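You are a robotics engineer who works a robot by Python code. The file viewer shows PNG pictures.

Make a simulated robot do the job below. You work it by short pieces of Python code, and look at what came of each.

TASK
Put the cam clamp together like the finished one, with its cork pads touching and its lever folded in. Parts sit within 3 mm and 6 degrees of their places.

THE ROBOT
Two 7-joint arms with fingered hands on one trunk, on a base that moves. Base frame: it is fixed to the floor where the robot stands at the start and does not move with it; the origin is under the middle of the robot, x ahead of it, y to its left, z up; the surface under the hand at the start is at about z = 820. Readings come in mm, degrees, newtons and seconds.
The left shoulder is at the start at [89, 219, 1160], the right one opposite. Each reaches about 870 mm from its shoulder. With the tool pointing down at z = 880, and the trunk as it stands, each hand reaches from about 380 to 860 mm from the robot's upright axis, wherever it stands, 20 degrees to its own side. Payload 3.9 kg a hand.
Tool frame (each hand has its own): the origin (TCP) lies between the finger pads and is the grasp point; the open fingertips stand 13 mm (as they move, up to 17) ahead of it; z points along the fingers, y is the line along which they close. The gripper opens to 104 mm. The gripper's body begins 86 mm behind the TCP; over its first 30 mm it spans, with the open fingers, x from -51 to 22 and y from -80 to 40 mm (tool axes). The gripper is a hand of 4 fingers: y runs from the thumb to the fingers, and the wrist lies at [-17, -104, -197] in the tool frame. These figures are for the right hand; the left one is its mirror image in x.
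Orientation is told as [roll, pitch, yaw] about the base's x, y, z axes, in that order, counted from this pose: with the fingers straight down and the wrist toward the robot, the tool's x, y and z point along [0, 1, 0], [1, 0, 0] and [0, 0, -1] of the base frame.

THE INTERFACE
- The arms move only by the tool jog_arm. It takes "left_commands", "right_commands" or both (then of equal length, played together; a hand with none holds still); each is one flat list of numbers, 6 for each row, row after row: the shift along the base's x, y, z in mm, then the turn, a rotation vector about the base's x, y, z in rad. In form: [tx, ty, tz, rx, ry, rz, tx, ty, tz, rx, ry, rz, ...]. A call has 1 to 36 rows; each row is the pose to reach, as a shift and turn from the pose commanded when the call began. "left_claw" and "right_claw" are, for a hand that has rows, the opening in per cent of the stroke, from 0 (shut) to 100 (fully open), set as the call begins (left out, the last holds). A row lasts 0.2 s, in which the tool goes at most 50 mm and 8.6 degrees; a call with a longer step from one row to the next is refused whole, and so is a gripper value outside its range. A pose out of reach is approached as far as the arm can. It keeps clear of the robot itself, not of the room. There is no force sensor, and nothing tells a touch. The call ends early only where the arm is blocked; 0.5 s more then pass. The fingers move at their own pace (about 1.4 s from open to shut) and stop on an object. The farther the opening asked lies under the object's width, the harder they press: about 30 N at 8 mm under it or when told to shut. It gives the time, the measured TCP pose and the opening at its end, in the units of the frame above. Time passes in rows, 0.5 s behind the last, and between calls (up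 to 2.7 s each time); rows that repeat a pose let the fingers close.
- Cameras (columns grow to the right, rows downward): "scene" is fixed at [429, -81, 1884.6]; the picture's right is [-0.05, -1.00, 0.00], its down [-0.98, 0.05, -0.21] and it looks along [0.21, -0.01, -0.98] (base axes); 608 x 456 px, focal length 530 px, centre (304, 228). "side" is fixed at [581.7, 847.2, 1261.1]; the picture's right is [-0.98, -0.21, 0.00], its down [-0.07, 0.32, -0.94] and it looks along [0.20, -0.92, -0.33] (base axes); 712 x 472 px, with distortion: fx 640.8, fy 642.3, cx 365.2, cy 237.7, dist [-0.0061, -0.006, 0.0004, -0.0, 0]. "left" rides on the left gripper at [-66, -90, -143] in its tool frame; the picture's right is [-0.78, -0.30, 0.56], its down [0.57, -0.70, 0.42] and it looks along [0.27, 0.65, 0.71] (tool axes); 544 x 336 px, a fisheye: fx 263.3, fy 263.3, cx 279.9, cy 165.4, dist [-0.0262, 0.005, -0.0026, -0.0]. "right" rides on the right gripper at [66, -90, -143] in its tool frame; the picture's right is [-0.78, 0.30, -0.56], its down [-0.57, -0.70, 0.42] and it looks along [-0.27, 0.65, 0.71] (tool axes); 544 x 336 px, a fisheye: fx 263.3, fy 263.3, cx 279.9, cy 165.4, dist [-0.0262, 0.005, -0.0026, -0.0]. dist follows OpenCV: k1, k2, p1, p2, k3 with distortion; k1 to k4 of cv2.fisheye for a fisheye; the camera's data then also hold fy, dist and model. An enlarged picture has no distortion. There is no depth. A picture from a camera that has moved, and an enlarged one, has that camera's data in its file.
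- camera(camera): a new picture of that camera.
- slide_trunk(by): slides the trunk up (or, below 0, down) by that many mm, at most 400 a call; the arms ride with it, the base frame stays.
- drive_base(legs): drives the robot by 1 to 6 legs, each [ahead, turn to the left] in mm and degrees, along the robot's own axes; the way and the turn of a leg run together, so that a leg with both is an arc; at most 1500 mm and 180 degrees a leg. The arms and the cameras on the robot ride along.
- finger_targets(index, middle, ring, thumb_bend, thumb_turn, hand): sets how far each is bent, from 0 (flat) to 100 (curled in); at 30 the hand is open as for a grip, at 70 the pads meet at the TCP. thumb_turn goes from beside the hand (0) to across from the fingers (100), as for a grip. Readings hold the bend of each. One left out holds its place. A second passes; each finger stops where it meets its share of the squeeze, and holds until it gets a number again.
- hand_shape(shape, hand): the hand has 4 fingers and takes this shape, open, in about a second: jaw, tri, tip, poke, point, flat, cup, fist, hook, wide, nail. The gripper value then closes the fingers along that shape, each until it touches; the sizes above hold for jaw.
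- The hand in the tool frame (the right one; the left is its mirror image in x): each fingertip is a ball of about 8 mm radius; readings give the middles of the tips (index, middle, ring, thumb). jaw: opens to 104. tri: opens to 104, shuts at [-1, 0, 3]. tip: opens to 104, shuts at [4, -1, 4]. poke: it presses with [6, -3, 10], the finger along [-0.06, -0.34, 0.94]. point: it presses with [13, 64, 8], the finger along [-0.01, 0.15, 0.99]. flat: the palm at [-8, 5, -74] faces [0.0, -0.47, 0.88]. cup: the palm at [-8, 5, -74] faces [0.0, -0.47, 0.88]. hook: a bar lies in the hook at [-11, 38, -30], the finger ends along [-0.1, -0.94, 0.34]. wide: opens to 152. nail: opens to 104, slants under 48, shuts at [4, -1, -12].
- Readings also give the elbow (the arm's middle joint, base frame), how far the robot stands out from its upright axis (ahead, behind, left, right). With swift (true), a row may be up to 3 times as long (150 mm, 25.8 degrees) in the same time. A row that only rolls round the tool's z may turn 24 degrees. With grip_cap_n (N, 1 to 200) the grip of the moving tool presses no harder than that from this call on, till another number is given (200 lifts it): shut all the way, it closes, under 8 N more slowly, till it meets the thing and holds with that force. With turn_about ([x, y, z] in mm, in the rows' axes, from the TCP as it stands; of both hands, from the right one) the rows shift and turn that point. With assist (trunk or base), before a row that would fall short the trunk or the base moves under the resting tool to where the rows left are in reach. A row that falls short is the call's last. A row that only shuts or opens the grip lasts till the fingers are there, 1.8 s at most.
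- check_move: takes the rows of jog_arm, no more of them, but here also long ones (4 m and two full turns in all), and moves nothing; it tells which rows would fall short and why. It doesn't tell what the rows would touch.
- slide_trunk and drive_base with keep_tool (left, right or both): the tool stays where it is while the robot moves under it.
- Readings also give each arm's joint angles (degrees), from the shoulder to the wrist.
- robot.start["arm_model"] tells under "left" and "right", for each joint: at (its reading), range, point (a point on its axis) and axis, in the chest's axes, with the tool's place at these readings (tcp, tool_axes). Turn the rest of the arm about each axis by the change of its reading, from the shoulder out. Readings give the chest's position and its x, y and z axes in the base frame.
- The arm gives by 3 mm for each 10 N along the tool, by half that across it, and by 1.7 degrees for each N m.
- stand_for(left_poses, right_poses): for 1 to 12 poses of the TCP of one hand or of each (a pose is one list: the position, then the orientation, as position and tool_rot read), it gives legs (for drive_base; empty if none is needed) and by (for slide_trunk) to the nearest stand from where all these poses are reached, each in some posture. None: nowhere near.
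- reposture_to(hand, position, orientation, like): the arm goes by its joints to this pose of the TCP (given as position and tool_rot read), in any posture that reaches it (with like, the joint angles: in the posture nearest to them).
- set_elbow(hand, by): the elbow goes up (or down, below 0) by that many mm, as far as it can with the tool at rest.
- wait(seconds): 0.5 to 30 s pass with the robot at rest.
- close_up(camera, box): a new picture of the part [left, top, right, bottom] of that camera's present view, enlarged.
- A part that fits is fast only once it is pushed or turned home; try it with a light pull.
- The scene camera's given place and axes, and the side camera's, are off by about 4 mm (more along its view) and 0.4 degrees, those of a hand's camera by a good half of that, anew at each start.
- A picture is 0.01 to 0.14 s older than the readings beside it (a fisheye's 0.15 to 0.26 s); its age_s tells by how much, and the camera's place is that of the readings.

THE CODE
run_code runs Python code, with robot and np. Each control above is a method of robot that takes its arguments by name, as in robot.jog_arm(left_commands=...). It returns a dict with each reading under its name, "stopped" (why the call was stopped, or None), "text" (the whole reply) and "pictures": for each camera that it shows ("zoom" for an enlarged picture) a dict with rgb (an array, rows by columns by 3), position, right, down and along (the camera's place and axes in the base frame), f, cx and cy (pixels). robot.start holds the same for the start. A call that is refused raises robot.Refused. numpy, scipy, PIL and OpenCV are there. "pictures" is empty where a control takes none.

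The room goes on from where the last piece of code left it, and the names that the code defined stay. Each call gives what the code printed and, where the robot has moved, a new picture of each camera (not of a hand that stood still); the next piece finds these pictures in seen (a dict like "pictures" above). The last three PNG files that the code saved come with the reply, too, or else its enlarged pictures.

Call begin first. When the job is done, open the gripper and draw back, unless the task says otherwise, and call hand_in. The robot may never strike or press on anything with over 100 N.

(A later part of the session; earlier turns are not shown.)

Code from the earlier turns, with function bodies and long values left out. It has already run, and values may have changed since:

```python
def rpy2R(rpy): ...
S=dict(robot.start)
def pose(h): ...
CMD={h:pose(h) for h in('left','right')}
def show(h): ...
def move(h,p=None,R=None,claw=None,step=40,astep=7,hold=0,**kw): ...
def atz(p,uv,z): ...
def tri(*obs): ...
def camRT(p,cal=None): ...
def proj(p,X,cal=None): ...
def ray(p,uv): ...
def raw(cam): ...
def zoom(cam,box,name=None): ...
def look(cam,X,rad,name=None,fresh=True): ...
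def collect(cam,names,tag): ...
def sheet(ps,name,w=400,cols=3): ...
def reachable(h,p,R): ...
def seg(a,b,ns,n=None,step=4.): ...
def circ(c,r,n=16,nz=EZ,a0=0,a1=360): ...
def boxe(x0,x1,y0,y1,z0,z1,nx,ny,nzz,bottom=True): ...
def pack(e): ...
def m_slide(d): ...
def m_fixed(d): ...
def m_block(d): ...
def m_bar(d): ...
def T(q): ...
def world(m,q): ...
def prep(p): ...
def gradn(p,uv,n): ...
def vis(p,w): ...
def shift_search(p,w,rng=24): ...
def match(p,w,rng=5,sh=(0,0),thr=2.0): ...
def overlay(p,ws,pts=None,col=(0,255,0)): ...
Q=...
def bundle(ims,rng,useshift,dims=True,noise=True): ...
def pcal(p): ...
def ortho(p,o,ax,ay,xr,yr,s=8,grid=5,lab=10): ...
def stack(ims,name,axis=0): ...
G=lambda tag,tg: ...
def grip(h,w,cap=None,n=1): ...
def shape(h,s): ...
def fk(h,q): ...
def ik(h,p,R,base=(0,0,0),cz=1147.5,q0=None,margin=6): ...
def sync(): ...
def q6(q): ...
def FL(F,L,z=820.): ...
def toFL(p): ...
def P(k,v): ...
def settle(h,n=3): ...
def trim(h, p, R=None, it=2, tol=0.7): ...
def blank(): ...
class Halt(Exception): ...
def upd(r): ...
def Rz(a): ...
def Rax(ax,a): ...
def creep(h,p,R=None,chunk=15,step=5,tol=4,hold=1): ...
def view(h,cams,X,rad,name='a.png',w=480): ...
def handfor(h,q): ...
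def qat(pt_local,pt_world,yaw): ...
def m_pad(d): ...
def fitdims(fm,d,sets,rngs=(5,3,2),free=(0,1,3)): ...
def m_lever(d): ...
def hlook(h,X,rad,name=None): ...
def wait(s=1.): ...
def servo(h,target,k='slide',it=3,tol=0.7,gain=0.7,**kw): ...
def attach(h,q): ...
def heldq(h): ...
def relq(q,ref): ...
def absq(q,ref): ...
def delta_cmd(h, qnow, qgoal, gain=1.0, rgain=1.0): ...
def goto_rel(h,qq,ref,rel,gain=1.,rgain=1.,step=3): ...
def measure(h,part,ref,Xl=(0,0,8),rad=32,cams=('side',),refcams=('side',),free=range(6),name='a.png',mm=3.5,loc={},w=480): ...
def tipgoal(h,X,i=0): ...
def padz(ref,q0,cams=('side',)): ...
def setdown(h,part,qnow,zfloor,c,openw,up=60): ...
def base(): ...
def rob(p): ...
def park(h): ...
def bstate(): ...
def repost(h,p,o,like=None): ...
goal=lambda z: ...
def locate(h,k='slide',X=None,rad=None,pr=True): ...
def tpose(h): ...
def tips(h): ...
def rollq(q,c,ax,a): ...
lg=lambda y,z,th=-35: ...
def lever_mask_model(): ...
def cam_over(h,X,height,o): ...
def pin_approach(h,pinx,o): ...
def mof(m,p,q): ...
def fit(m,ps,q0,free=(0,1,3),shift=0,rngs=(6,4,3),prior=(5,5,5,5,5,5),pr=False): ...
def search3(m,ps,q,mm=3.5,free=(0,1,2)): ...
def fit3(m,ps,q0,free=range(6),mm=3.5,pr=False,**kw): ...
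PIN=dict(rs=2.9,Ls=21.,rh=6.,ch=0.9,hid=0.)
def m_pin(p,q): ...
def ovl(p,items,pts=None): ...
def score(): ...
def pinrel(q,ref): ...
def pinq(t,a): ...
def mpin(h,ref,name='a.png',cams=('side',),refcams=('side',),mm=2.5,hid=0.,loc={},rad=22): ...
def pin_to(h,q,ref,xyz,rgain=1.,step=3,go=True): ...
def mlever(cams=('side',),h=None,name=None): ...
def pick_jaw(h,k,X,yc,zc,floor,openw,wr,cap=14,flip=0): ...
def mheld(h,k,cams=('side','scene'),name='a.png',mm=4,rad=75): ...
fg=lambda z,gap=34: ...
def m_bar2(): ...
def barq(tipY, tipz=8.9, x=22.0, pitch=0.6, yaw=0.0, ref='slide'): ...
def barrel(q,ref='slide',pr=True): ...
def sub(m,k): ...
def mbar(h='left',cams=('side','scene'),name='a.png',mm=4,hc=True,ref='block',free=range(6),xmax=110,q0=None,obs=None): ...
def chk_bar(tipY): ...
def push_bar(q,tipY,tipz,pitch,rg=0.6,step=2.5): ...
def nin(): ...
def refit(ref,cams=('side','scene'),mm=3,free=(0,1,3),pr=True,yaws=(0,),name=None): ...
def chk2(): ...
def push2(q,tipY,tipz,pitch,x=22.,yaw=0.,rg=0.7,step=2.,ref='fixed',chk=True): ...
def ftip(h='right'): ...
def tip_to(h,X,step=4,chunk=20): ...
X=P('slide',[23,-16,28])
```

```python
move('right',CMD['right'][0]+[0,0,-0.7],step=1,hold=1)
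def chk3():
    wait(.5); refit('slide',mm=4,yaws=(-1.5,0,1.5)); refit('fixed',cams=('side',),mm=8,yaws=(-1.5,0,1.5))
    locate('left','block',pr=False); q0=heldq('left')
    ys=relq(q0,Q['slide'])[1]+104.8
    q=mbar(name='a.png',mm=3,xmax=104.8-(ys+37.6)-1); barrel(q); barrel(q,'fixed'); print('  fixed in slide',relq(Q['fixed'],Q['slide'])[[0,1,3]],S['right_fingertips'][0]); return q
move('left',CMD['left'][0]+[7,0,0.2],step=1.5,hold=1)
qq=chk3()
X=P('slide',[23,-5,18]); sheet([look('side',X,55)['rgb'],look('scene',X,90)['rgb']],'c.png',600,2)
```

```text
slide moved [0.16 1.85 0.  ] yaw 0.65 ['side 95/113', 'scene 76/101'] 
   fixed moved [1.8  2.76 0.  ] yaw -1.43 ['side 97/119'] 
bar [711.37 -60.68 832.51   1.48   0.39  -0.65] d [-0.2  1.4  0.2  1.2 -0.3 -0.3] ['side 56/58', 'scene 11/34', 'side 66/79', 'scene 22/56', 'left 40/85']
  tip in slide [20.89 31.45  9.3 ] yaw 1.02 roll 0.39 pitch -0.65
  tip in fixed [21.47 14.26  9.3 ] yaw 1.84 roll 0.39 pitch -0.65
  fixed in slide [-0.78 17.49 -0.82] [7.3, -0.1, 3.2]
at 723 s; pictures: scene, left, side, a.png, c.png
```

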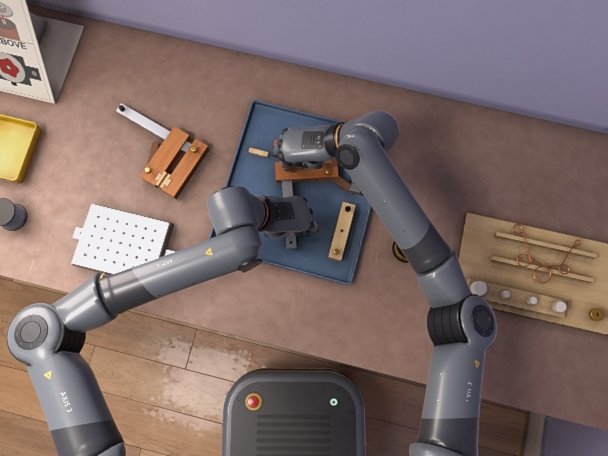

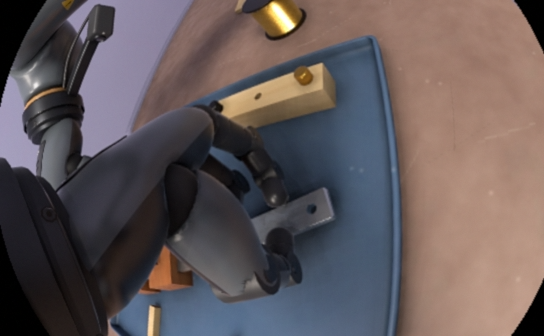

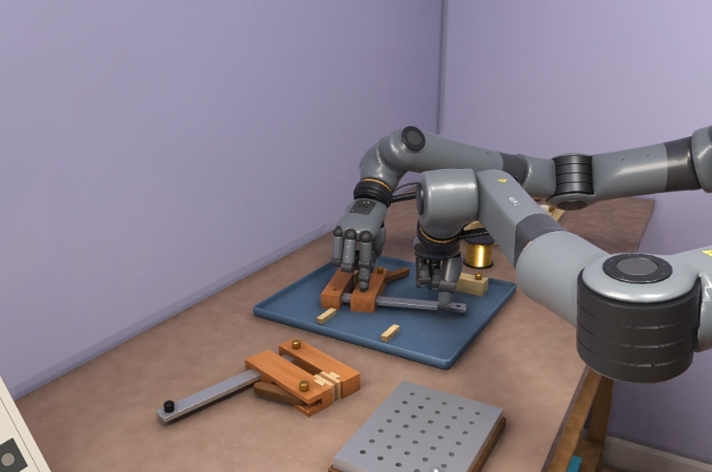

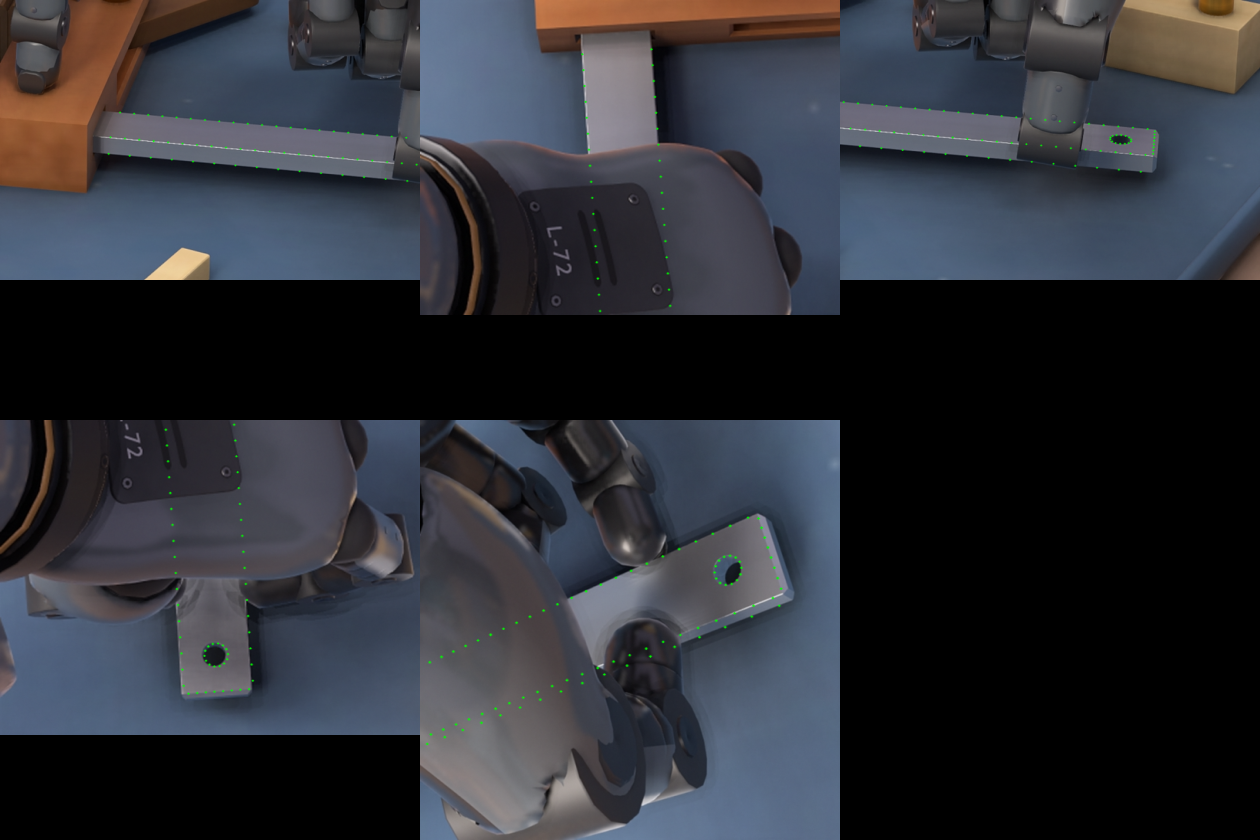

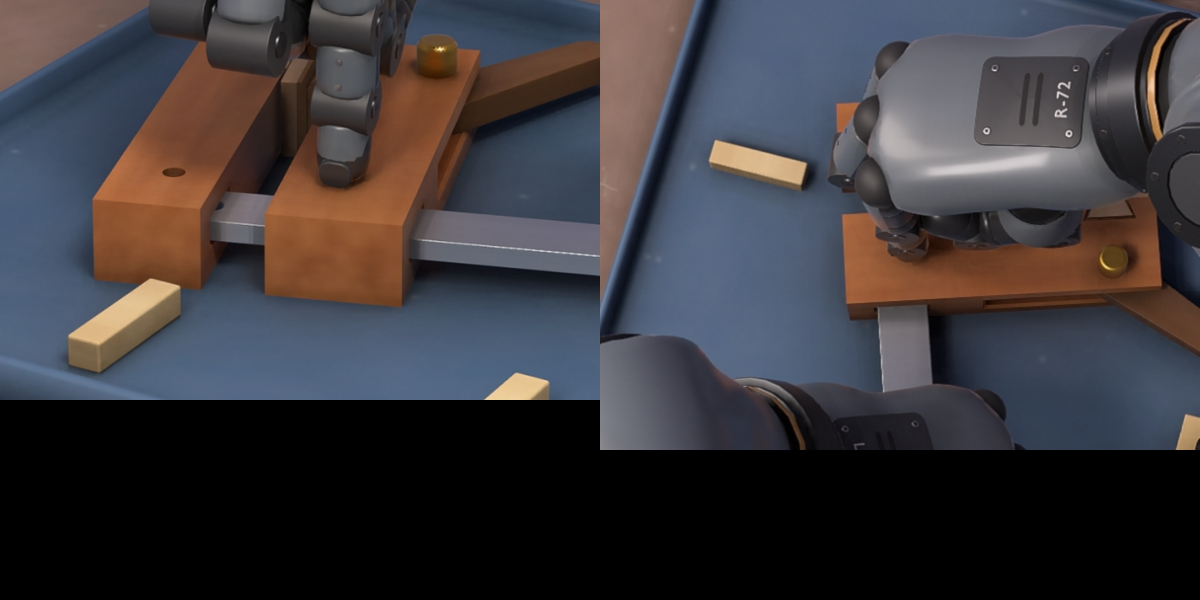

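```python
move('left',CMD['left'][0]+[8,1.5,0.7],step=1.5,hold=1)
qq=chk3()
move('left',CMD['left'][0]+[8,0.2,0.2],step=1.5,hold=1)
qq=chk3()
X=P('slide',[23,-5,18]); sheet([look('side',X,65)['rgb'],look('scene',X,90)['rgb']],'c.png',600,2)
```

```text
slide moved [0.09 0.68 0.  ] yaw 0.06 ['side 95/113', 'scene 79/101'] 
   fixed moved [4.1  0.89 0.  ] yaw -0.69 ['side 102/119'] 
bar [719.37 -59.89 832.87   1.41   0.33  -0.07] d [-0.  -0.2 -1.  -0.1 -0.1  0.6] ['side 54/59', 'scene 7/35', 'side 66/79', 'scene 28/56', 'left 41/85']
  tip in slide [21.03 39.42  8.6 ] yaw 0.89 roll 0.33 pitch -0.07
  tip in fixed [21.63 17.67  8.6 ] yaw 2.47 roll 0.33 pitch -0.07
  fixed in slide [-1.09 22.34 -1.58] [7.2, 1.3, 4.0]
   slide moved [0.11 0.59 0.  ] yaw 0.01 ['side 91/113', 'scene 79/101'] 
   fixed moved [7.57 1.04 0.  ] yaw 0.33 ['side 99/119'] 
bar [727.63 -59.43 832.73   1.33   0.98   0.02] d [ 0.   0.2 -0.5 -0.   0.8  0.1] ['side 39/59', 'scene 5/34', 'side 54/79', 'scene 25/56', 'left 41/85']
  tip in slide [21.4  47.57  8.3 ] yaw 0.79 roll 0.98 pitch 0.02
  tip in fixed [22.37 18.61  8.3 ] yaw 2.05 roll 0.98 pitch 0.02
  fixed in slide [-1.37 29.45 -1.26] [6.8, 2.2, 4.1]
at 729 s; pictures: scene, left, side, a.png, c.png
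```

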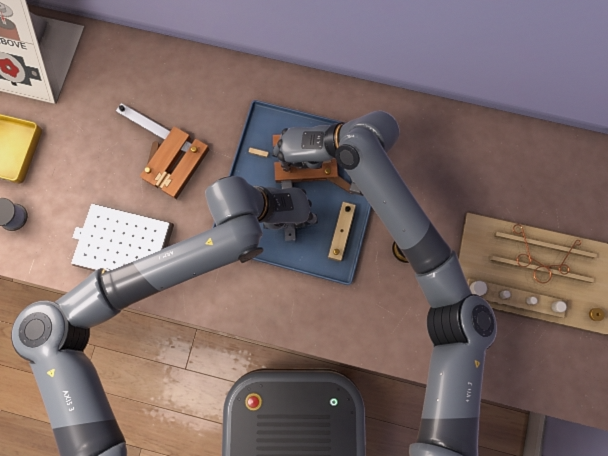

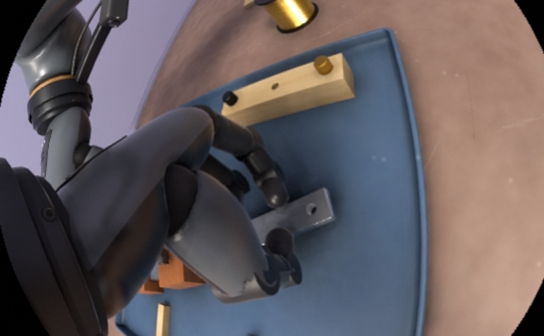

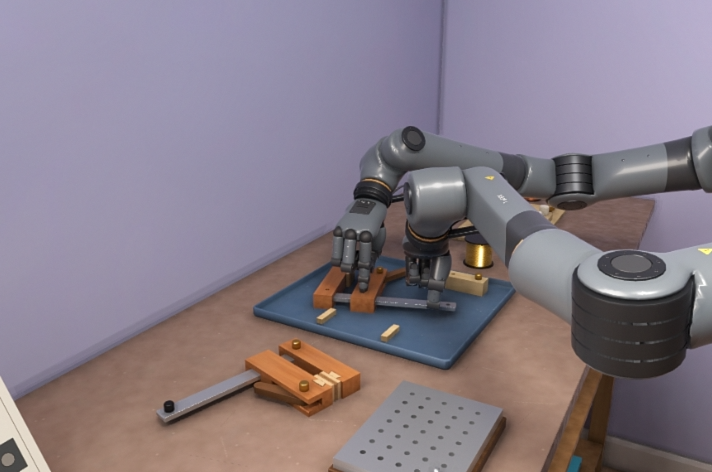

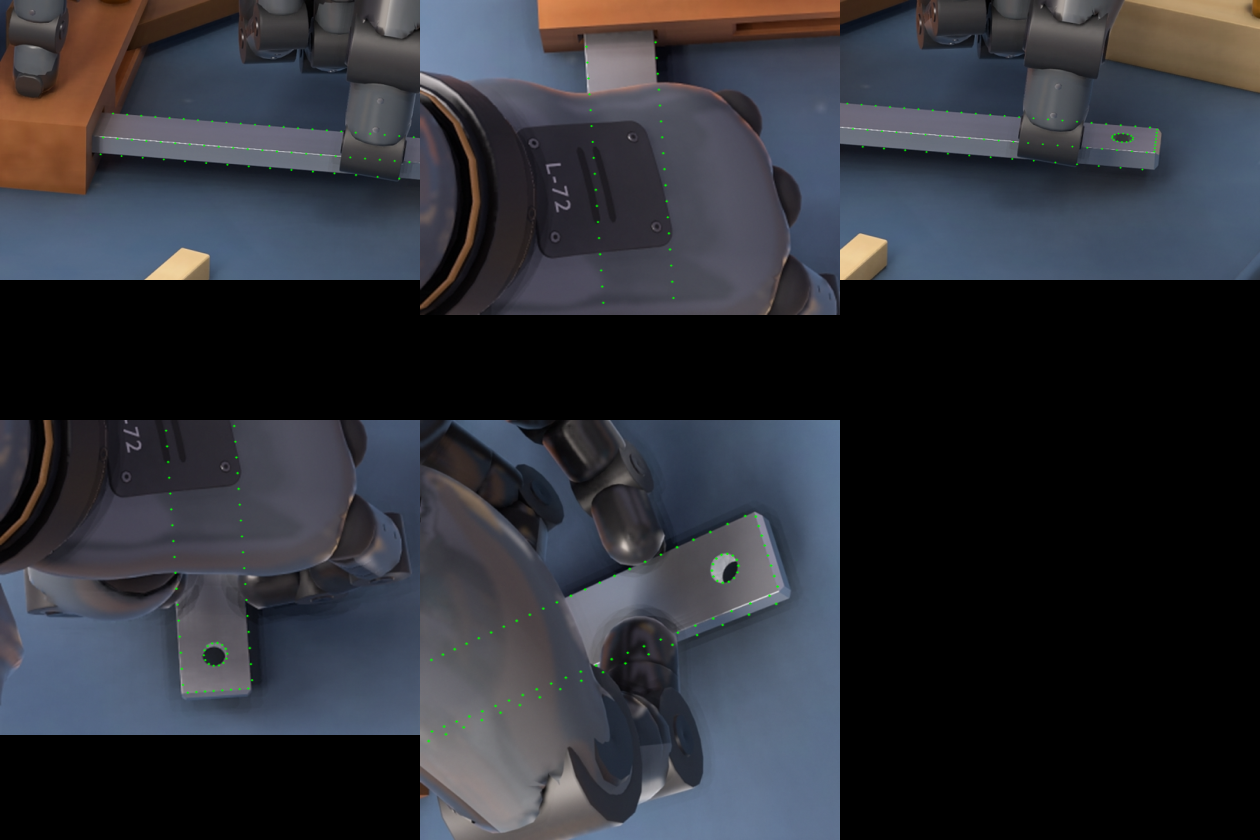

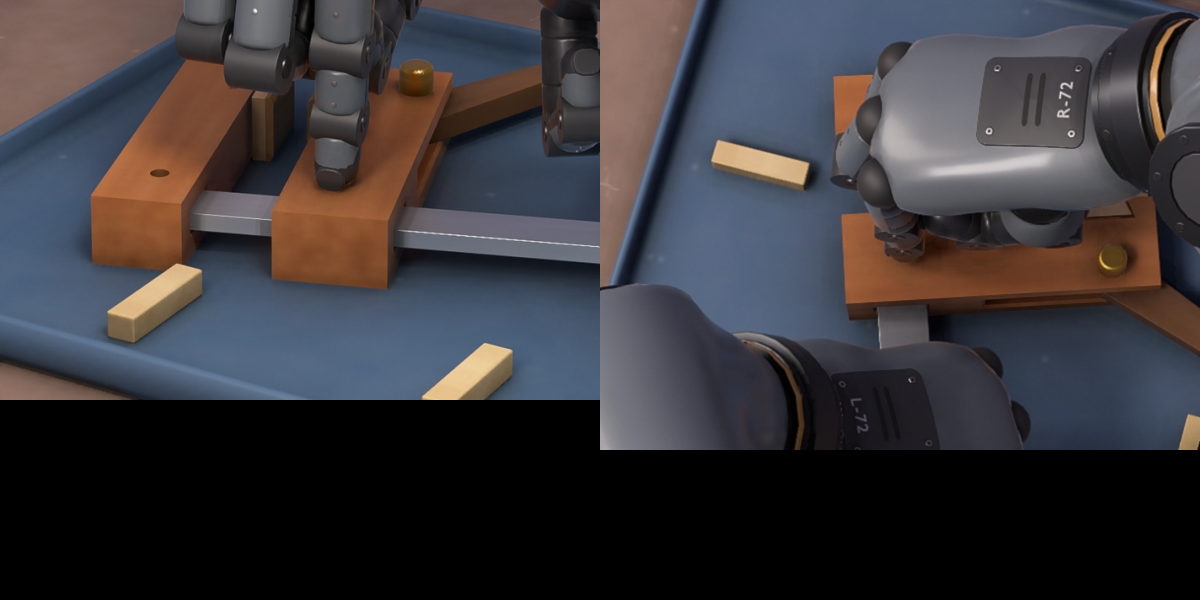

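```python
move('right',CMD['right'][0]+[0,0,30],step=4,hold=1)
for o in ([0,-15,80],[0,-15,70],[0,-15,60],[0,-20,55]):
    R=rpy2R(o); p=P('fixed',[28,42,15])-R@np.array([6.9,.4,3.7])
    print(o,p,ik('right',p,o,*bstate(),q0=S['right_joint angles']))
print(toFL(P('fixed',[28,50,15])))
```

```text
[0, -15, 80] [862.27 -65.44 842.87] (20.7, array([ 81.,  13., -27.,  21.,  91., -71., -71.]))
[0, -15, 70] [861.74 -66.54 842.87] (2.9, array([ 81.,  13., -30.,  21.,  91., -67., -64.]))
[0, -15, 60] [861.02 -67.53 842.87] (0.0, array([ 68.,  19., -30.,  49.,  78., -61., -40.]))
[0, -20, 55] [860.42 -68.22 842.74] (0.0, array([ 61.,  22., -30.,  60.,  75., -55., -32.]))
[846.68 181.93]
at 731 s; pictures: scene, right, side
```

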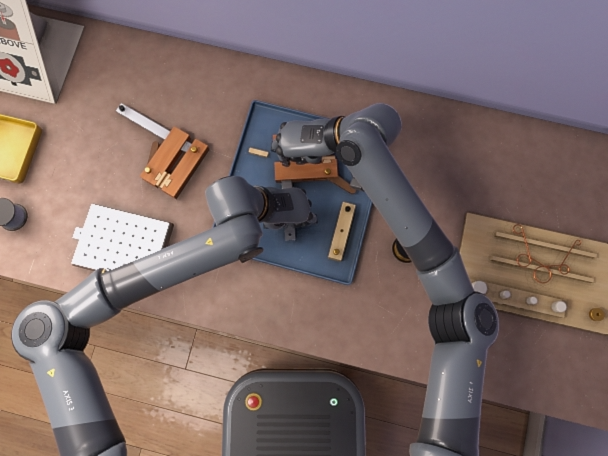

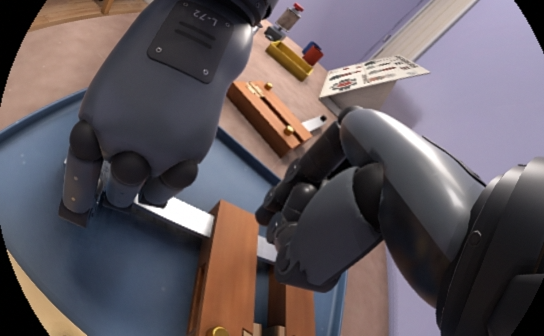

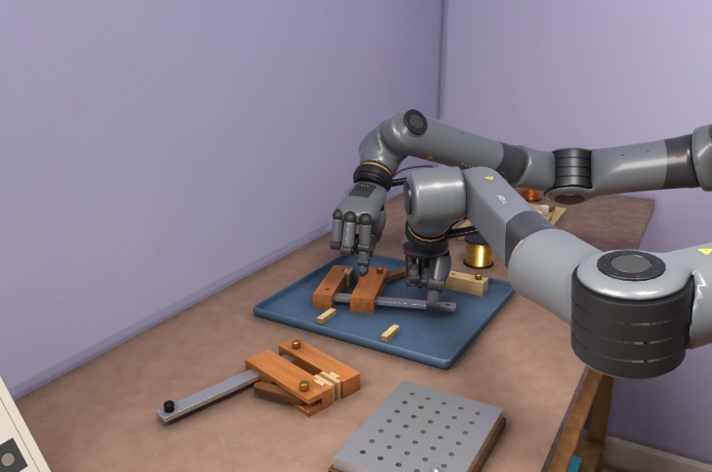

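```python
o=[0,-18,56]; R=rpy2R(o); p=P('fixed',[28,42,23.8+25])-R@np.array([6.9,.4,3.7])
pm=(p+CMD['right'][0])/2+[0,0,5]
if reachable('right',pm,[0,-15,72]): move('right',pm,[0,-15,72],step=8,astep=2)
if reachable('right',p,o): move('right',p,o,step=8,astep=2,hold=1)
wait(.5); show('right'); print(S['right_joint angles'],S['right_fingertips'])
refit('fixed',cams=('side','scene'),mm=3,yaws=(-1,0,1)); refit('slide')
locate('right','fixed'); print(relq(np.r_[ftip(),0],Q['fixed'])[:3])
X=P('fixed',[23,20,25]); sheet([look('side',X,65)['rgb'],hlook('right',X,60)['rgb']],'c.png',600,2)
```

```text
right [860.9 -68.1 874.5] [  0.2 -18.   56.5] w 0.0 cmd [860.58 -68.04 876.6 ] [  0. -18.  56.] t 734.9
[68.3, 27.1, -40.5, 59.0, 85.5, -53.7, -30.3] [[7.1, -0.3, 3.1], [-11.4, -3.9, -46.2], [-29.5, -6.9, -53.6], [7.4, -2.3, -40.6]]
   fixed moved [ 0.5  -0.52  0.  ] yaw 0.24 ['side 109/119', 'scene 83/107'] 
true [860.34 -67.3  876.33] pic err [ 0.08 -0.23  0.03] true-cmd [-0.24  0.74 -0.26] ['right 88/94']
[27.47 40.74 48.91]
at 735 s; pictures: scene, right, side, c.png
```

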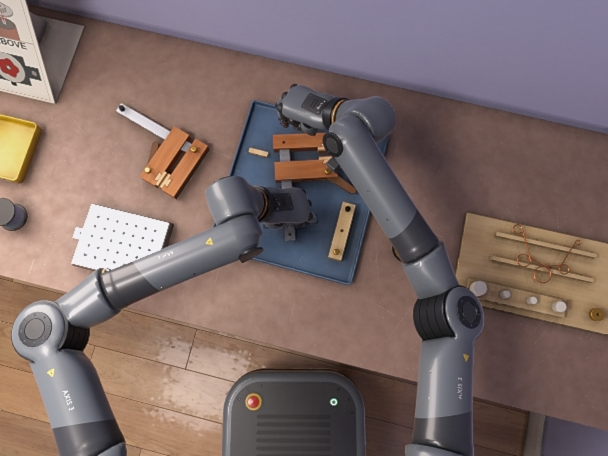

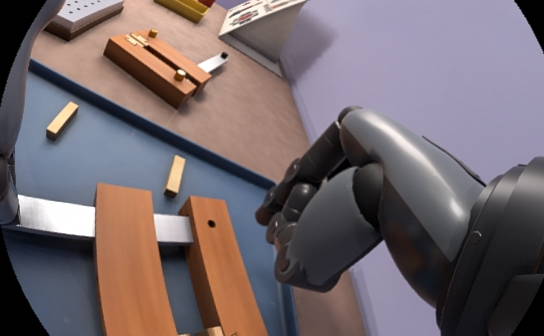

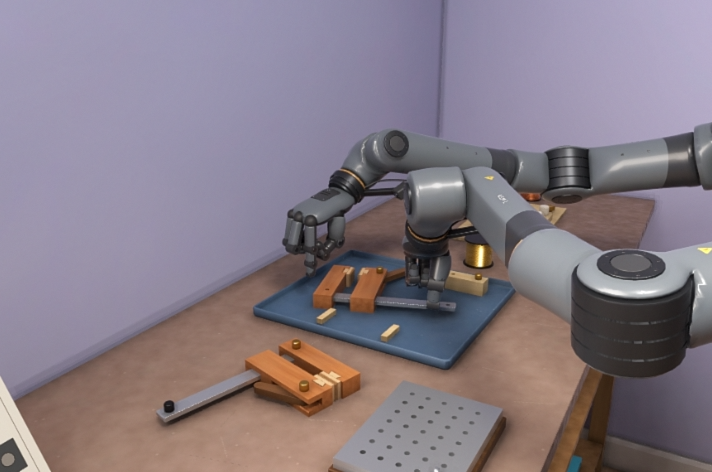

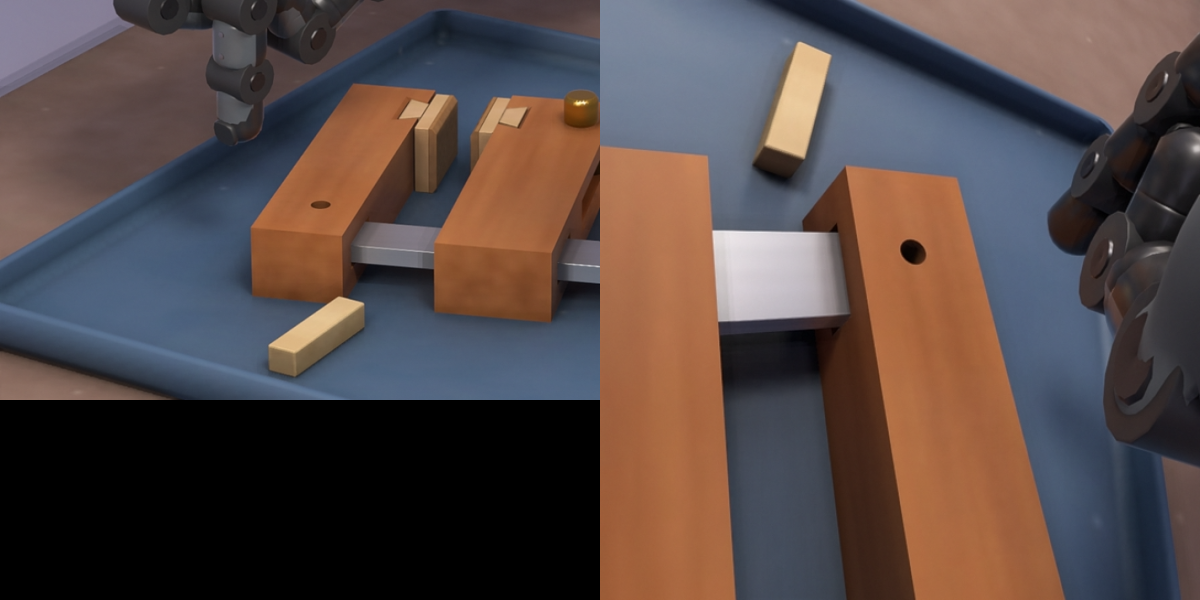

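```python
tip_to('right',P('fixed',[28,42,18]),step=4,chunk=16); wait(.5); locate('right','fixed'); print(relq(np.r_[ftip(),0],Q['fixed'])[:3],S['right_fingertips'][0])
move('right',CMD['right'][0]+[-7,0,0],step=1.5,hold=1)
def chk4():
    wait(.5); refit('slide',mm=3); refit('fixed',mm=6,yaws=(-1.5,0,1.5))
    locate('left','block',pr=False); q0=heldq('left')
    ys=relq(q0,Q['slide'])[1]+104.8
    q=mbar(name=None,mm=3,xmax=104.8-(ys+37.6)-1); barrel(q); barrel(q,'fixed'); print('  fixed in slide',relq(Q['fixed'],Q['slide'])[[0,1,3]],S['right_fingertips'][0],S['left_fingertips'][0])
    X=P('fixed',[22,13,20]); sheet([look('side',X,50)['rgb'],look('scene',X,20)['rgb']],'c.png',600,2); return q
qq=chk4()
```

```text
true [860.69 -68.46 846.18] pic err [0.51 0.44 0.68] true-cmd [-1.14  0.13  0.49] ['right 87/96']
[28.63 41.09 18.78] [7.1, -0.3, 3.1]
   fixed moved [-2.05 -0.04  0.  ] yaw 1.78 ['side 98/119', 'scene 74/107'] 
bar [727.87 -58.9  832.91   1.26   0.49  -0.18] d [ 0.   0.3  0.5 -0.  -0.6 -0.2] ['side 50/58', 'scene 8/34', 'side 70/79', 'scene 30/56', 'left 40/85']
  tip in slide [20.95 47.62  8.84] yaw 0.79 roll 0.49 pitch -0.18
  tip in fixed [21.6  21.87  8.84] yaw -0.03 roll 0.49 pitch -0.18
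  fixed in slide [-0.34 25.45  0.82] [7.1, -0.3, 3.1] [-8.5, 10.8, -12.0]
at 740 s; pictures: scene, right, side, c.png
```

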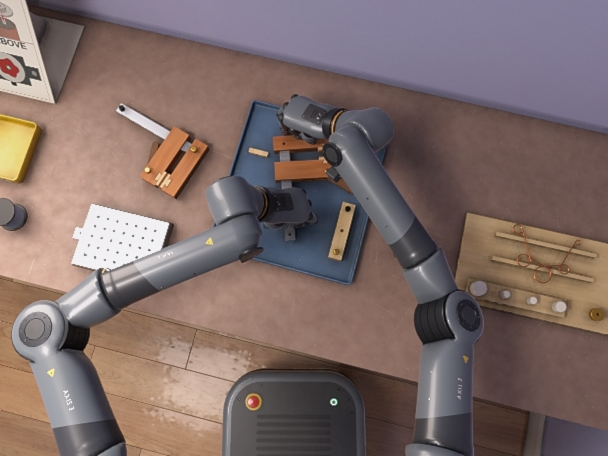

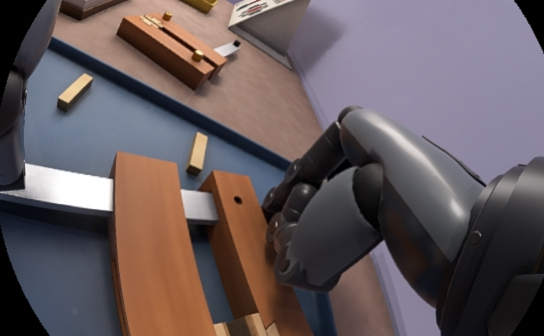

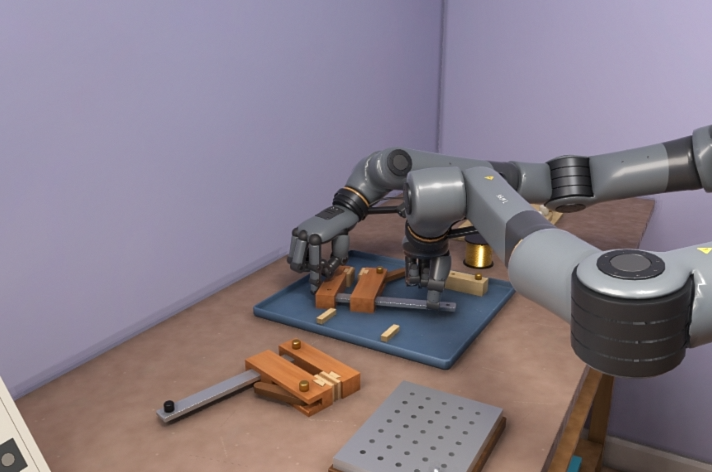

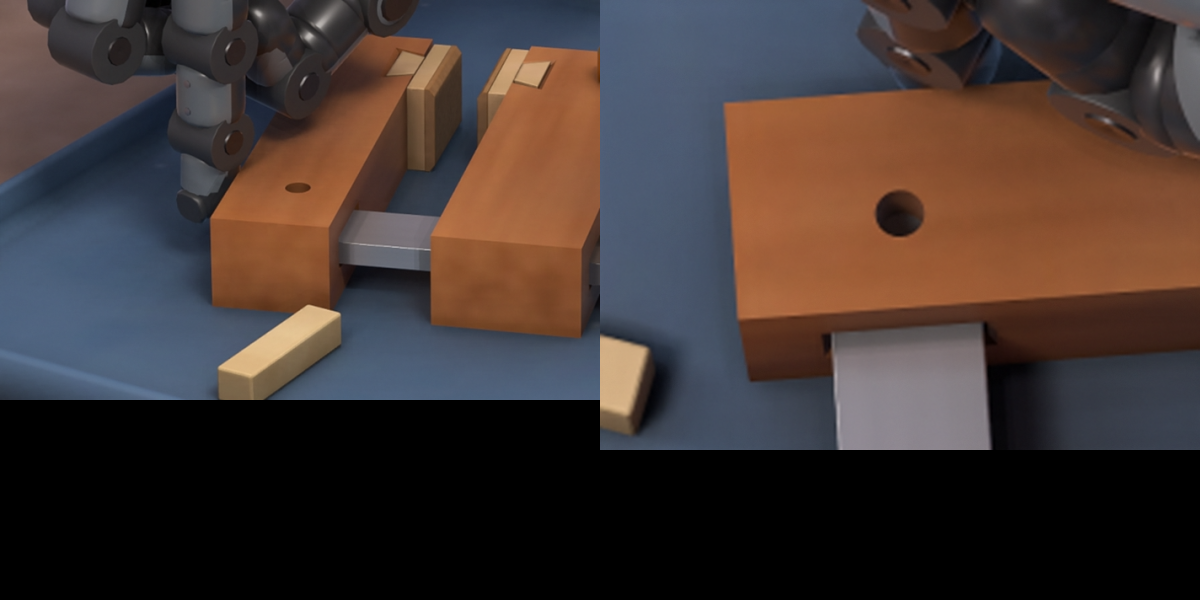

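```python
move('right',CMD['right'][0]+[-3,0,0],step=1.5,hold=1); qq=chk4()
move('right',CMD['right'][0]+[-1.5,0,0],step=1.5,hold=1); qq=chk4()
```

```text
fixed moved [-1.79  0.34  0.  ] yaw 1.42 ['side 99/119', 'scene 73/107'] 
bar [727.8  -58.89 832.9    1.24   0.49  -0.16] d [-0.  0.  0. -0. -0.  0.] ['side 50/58', 'scene 8/34', 'side 72/79', 'scene 28/56', 'left 35/85']
  tip in slide [21.05 47.58  8.8 ] yaw 0.73 roll 0.49 pitch -0.16
  tip in fixed [22.24 24.58  8.8 ] yaw -1.47 roll 0.49 pitch -0.16
  fixed in slide [-0.23 22.15  2.2 ] [7.1, -0.3, 3.1] [-8.5, 10.8, -12.0]
   fixed moved [-1.97  0.25  0.  ] yaw -1.55 ['side 96/119', 'scene 77/107'] 
bar [727.73 -58.91 832.86   1.34   0.45  -0.2 ] d [-0.   0.1  0.   0.1 -0.  -0. ] ['side 49/58', 'scene 5/34', 'side 71/79', 'scene 30/56', 'left 37/85']
  tip in slide [21.01 47.54  8.82] yaw 0.81 roll 0.45 pitch -0.20
  tip in fixed [22.12 25.38  8.82] yaw 0.18 roll 0.45 pitch -0.20
  fixed in slide [-0.83 21.92  0.62] [7.1, -0.3, 3.1] [-8.5, 10.8, -12.0]
at 744 s; pictures: scene, right, side, c.png
```

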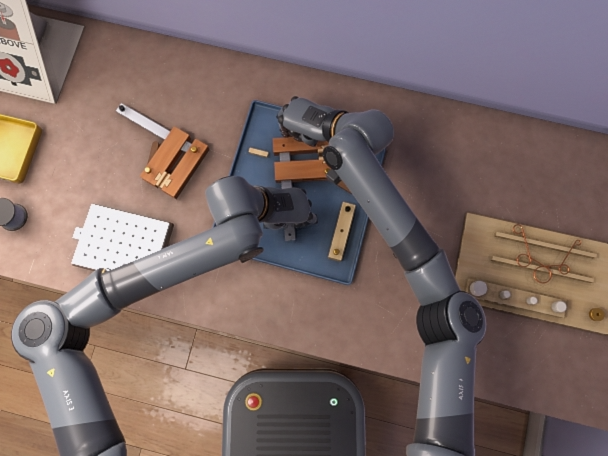

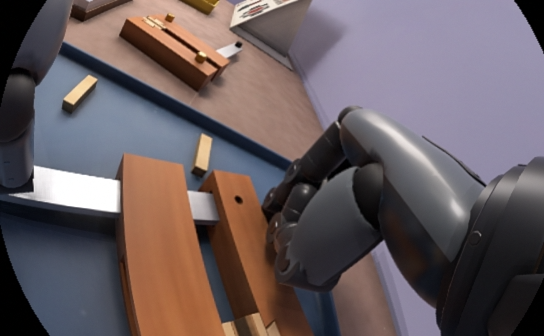

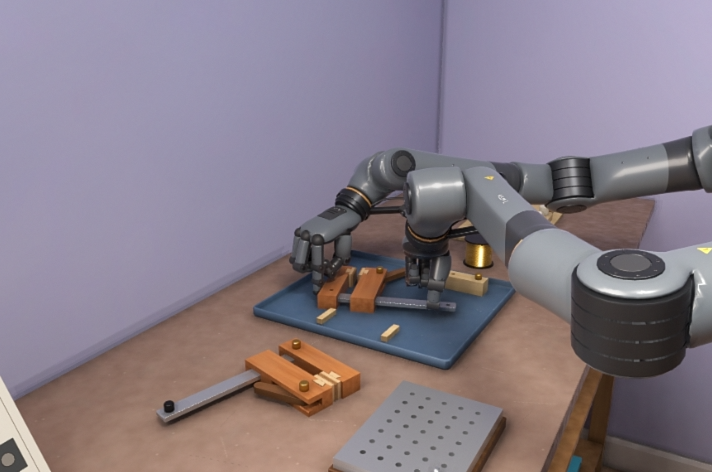

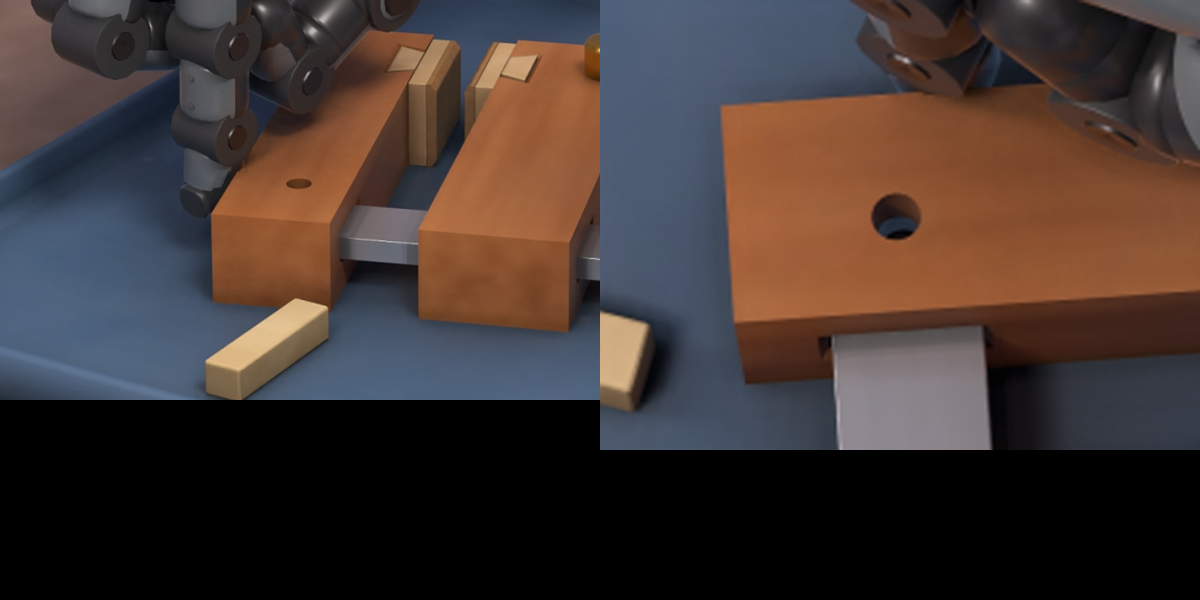

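```python
move('right',CMD['right'][0]+[4,0,0],step=2,hold=1)
move('right',CMD['right'][0]+[0,0,60],step=8,hold=0)
move('left',CMD['left'][0]+[0,0,-2],step=1.5,hold=1)
grip('left',22,cap=10,n=2); grip('left',34,cap=10,n=2); wait(.5)
move('left',CMD['left'][0]+[0,0,30],step=5); move('left',CMD['left'][0]+[0,0,70],step=15)
pl=np.array([600,200,1000.]); ol=[0,0,-30]
if reachable('left',pl,ol): move('left',pl,ol,step=25,astep=5,hold=1)
wait(.5); refit('slide',mm=3); refit('fixed',mm=3)
qb=mbar(h=None,hc=False,q0=qq,xmax=15,name='a.png'); barrel(qb); barrel(qb,'fixed'); Q['bar']=qb.copy()
for o in ([0,15,-5],[0,15,20],[0,10,40]):
    p=cam_over('right',P('fixed',[22,13,23.8]),190,o); print(o,p,ik('right',p,o,*bstate(),q0=S['right_joint angles']))
for o in ([0,15,-5],[0,15,-30]):
    p=cam_over('left',P('fixed',[22,13,23.8]),190,o); print(o,p,ik('left',p,o,*bstate(),q0=S['left_joint angles']))
```

```text
bar [727.42 -58.36 832.8    0.95   0.62  -0.43] d [-0.3  0.5 -0.1 -0.4  0.2 -0.2] ['side 57/57', 'scene 34/34', 'side 76/79', 'scene 54/56']
  tip in slide [21.44 47.22  9.19] yaw 0.37 roll 0.62 pitch -0.43
  tip in fixed [22.21 24.8   9.19] yaw -0.06 roll 0.62 pitch -0.43
[0, 15, -5] [ 862.74 -126.28  876.65] (0.0, array([ 85.,  11., -47.,  30.,  52., -78.,  33.]))
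[0, 15, 20] [ 888.21 -101.86  876.65] (20.7, array([ 93.,  11., -76.,  21.,  90., -64.,   6.]))
[0, 10, 40] [910.23 -67.01 881.47] (36.5, array([ 93.,  10., -68.,  21.,  91., -59., -15.]))
[0, 15, -5] [872.3    5.82 883.89] (0.0, array([ 87.,  17., -61.,  33.,  67., -75.,  30.]))
[0, 15, -30] [893.83 -21.97 883.89] (21.0, array([ 93.,  13., -74.,  21.,  91., -65.,  -0.]))
at 757 s; pictures: scene, right, left, side, a.png
```

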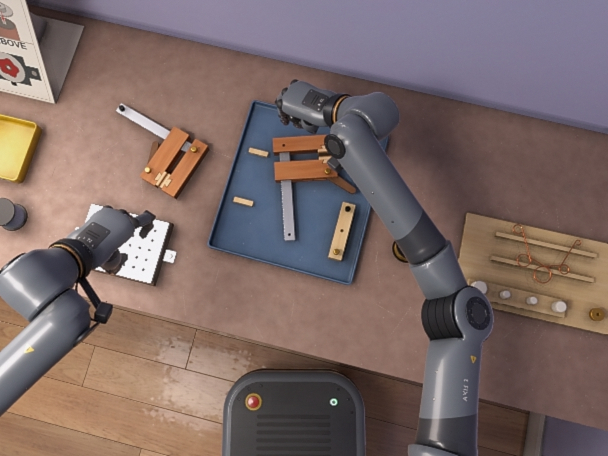

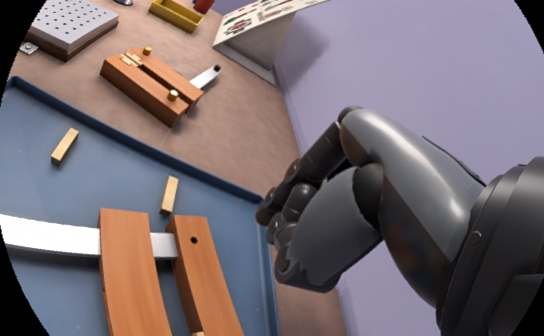

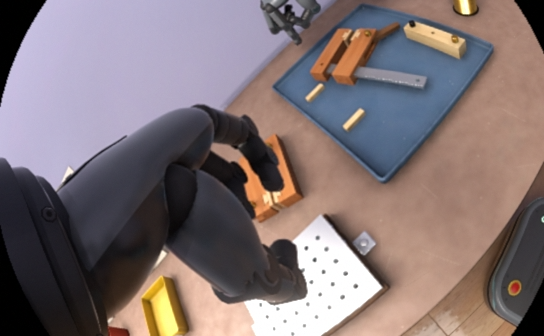

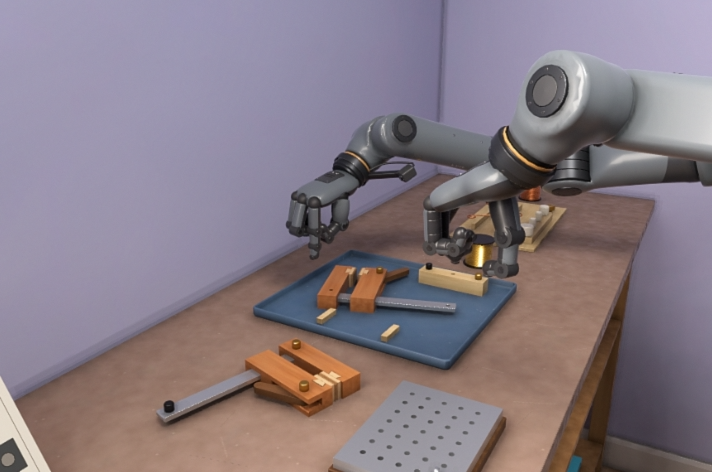

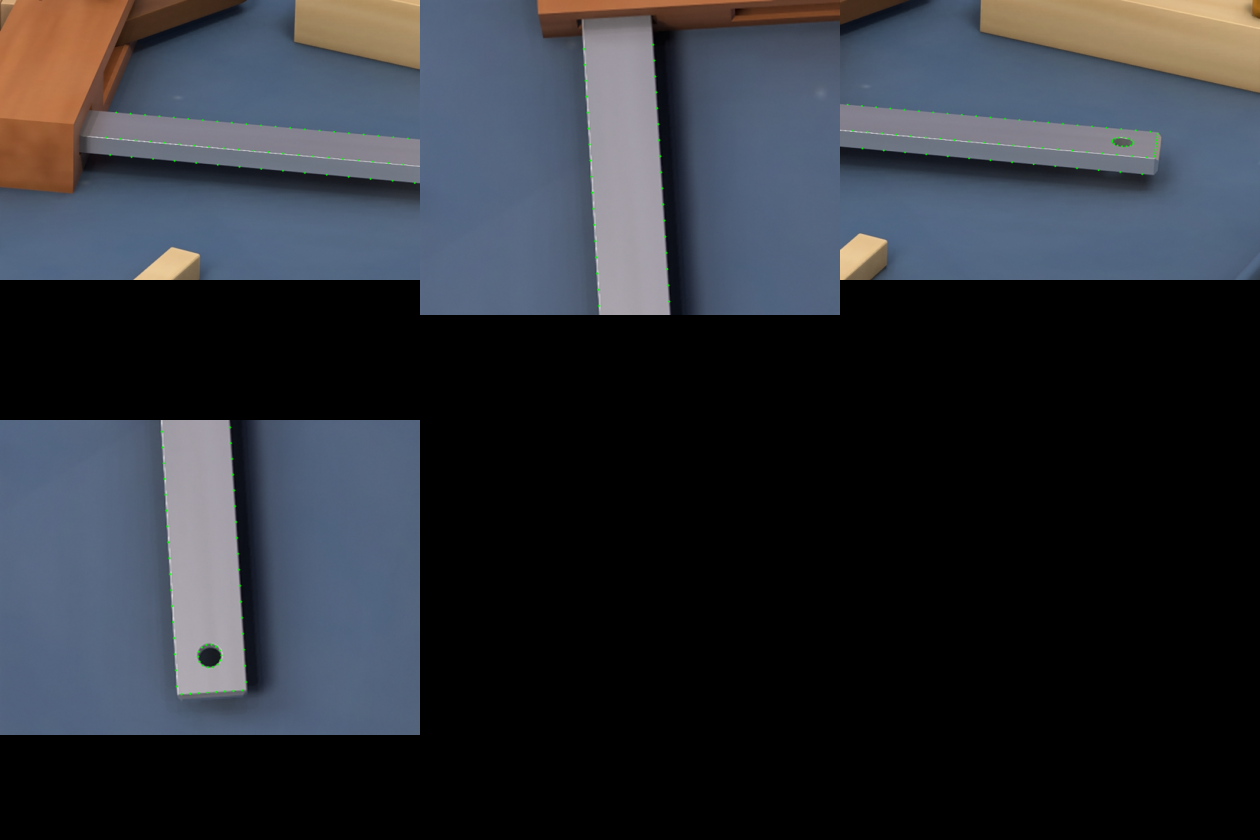

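```python
refit('block',mm=3,yaws=(-1,0,1)); print(Q['block'],P('block',[-45,0,23.3]),P('block',[45,0,23.3]))
for y in (20,35,45,57):
    o=[0,0,y]
    print(y,ik('right',P('fixed',[22,13,23.8+25]),o,*bstate(),q0=S['right_joint angles']),ik('right',P('block',[-45,0,23.3]),o,*bstate(),q0=S['right_joint angles']))
p=np.array([720,-130,960.])
if reachable('right',p,[0,0,40]): move('right',p,[0,0,40],step=20,astep=4)
shape('right','nail'); grip('right',24,cap=5,n=3); wait(.5); print(S['right_fingertips'],S['right_grip_width'],S['right_joint angles'])
print(PIN)
```

```text
block moved [0.02 0.17 0.  ] yaw 0.02 ['side 104/108', 'scene 79/80'] 
[ 635.43 -165.05  824.61  -18.04] [ 592.65 -151.12  847.91] [ 678.22 -178.98  847.91]
20 (0.0, array([ 65.,  21., -43.,  74.,  42., -74.,  29.])) (0.0, array([ 32.,  54., -38., 136.,  41., -83.,  46.]))
35 (0.0, array([ 66.,  23., -42.,  71.,  53., -71.,  10.])) (0.0, array([ 36.,  64., -39., 135.,  55., -70.,  33.]))
45 (0.0, array([ 67.,  22., -39.,  67.,  60., -71.,  -3.])) (0.0, array([ 40.,  68., -41., 134.,  65., -63.,  22.]))
57 (0.0, array([ 70.,  21., -39.,  61.,  70., -72., -19.])) (0.0, array([ 41.,  67., -40., 130.,  76., -62.,   5.]))
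[[8.9, 18.9, -11.9], [-11.4, -3.9, -46.2], [-29.5, -6.9, -53.6], [0.7, -21.1, -13.1]] 23.9 [64.9, 52.5, -42.5, 105.0, 74.1, -75.0, 17.7]
{'rs': 2.899999999999999, 'Ls': 20.399999999999995, 'rh': 5.899999999999999, 'ch': 0.9, 'hid': 20}
at 763 s; pictures: scene, right, side, 1953_zoom.png, 1954_zoom.png
```

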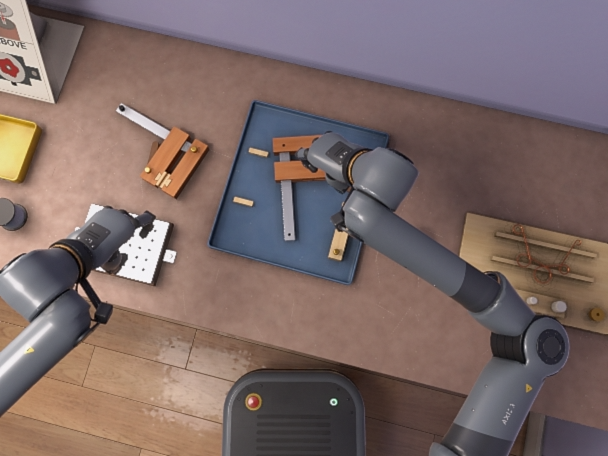

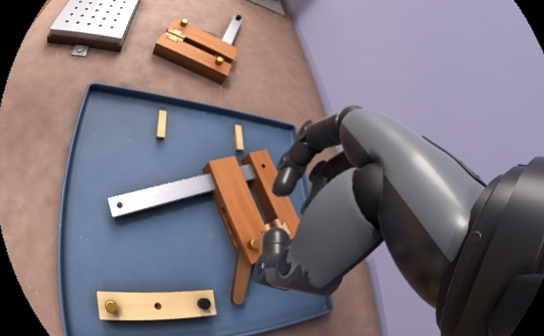

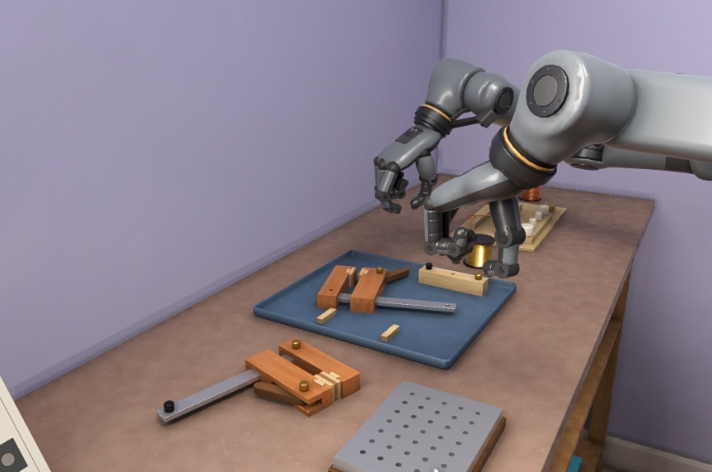

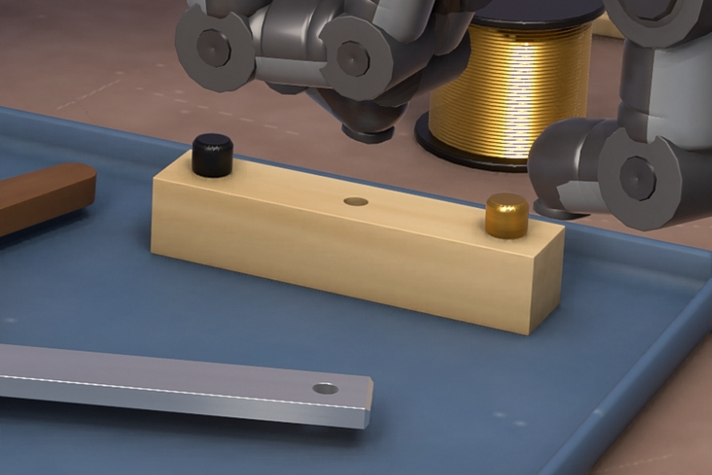

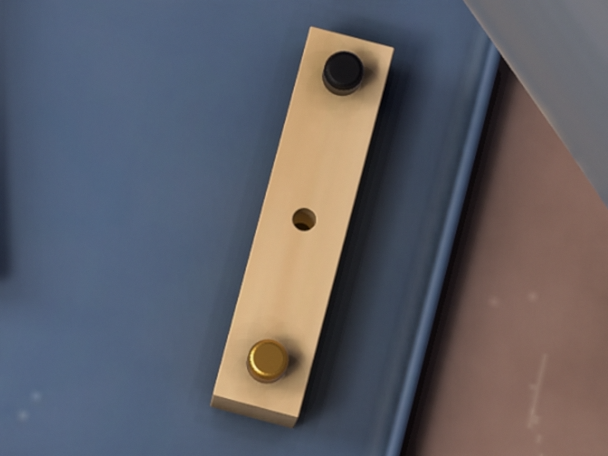

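```python
o=[0,0,40]; R=rpy2R(o); g=P('block',[-45,0,23.3])-R@np.array([4.3,-1.3,0])+[0,0,-2.9]
if reachable('right',g+[0,0,45],o): move('right',g+[0,0,45],o,step=15,hold=1)
creep('right',g+[0,0,18],chunk=15,step=6); wait(.5)
tp=locate('right','block'); 
X=P('block',[-45,0,28]); sheet([ovl(look('right',P('block',[0,0,12]),70),[('block',Q['block'])]),look('side',X,40)['rgb']],'c.png',600,2)
print(g)
```

```text
true [ 595.23 -153.74  864.25] pic err [ 0.35  0.16 -0.41] true-cmd [-1.18 -0.17  1.25] ['right 48/108']
[ 596.41 -153.58  845.01]
at 768 s; pictures: scene, right, side, c.png
```

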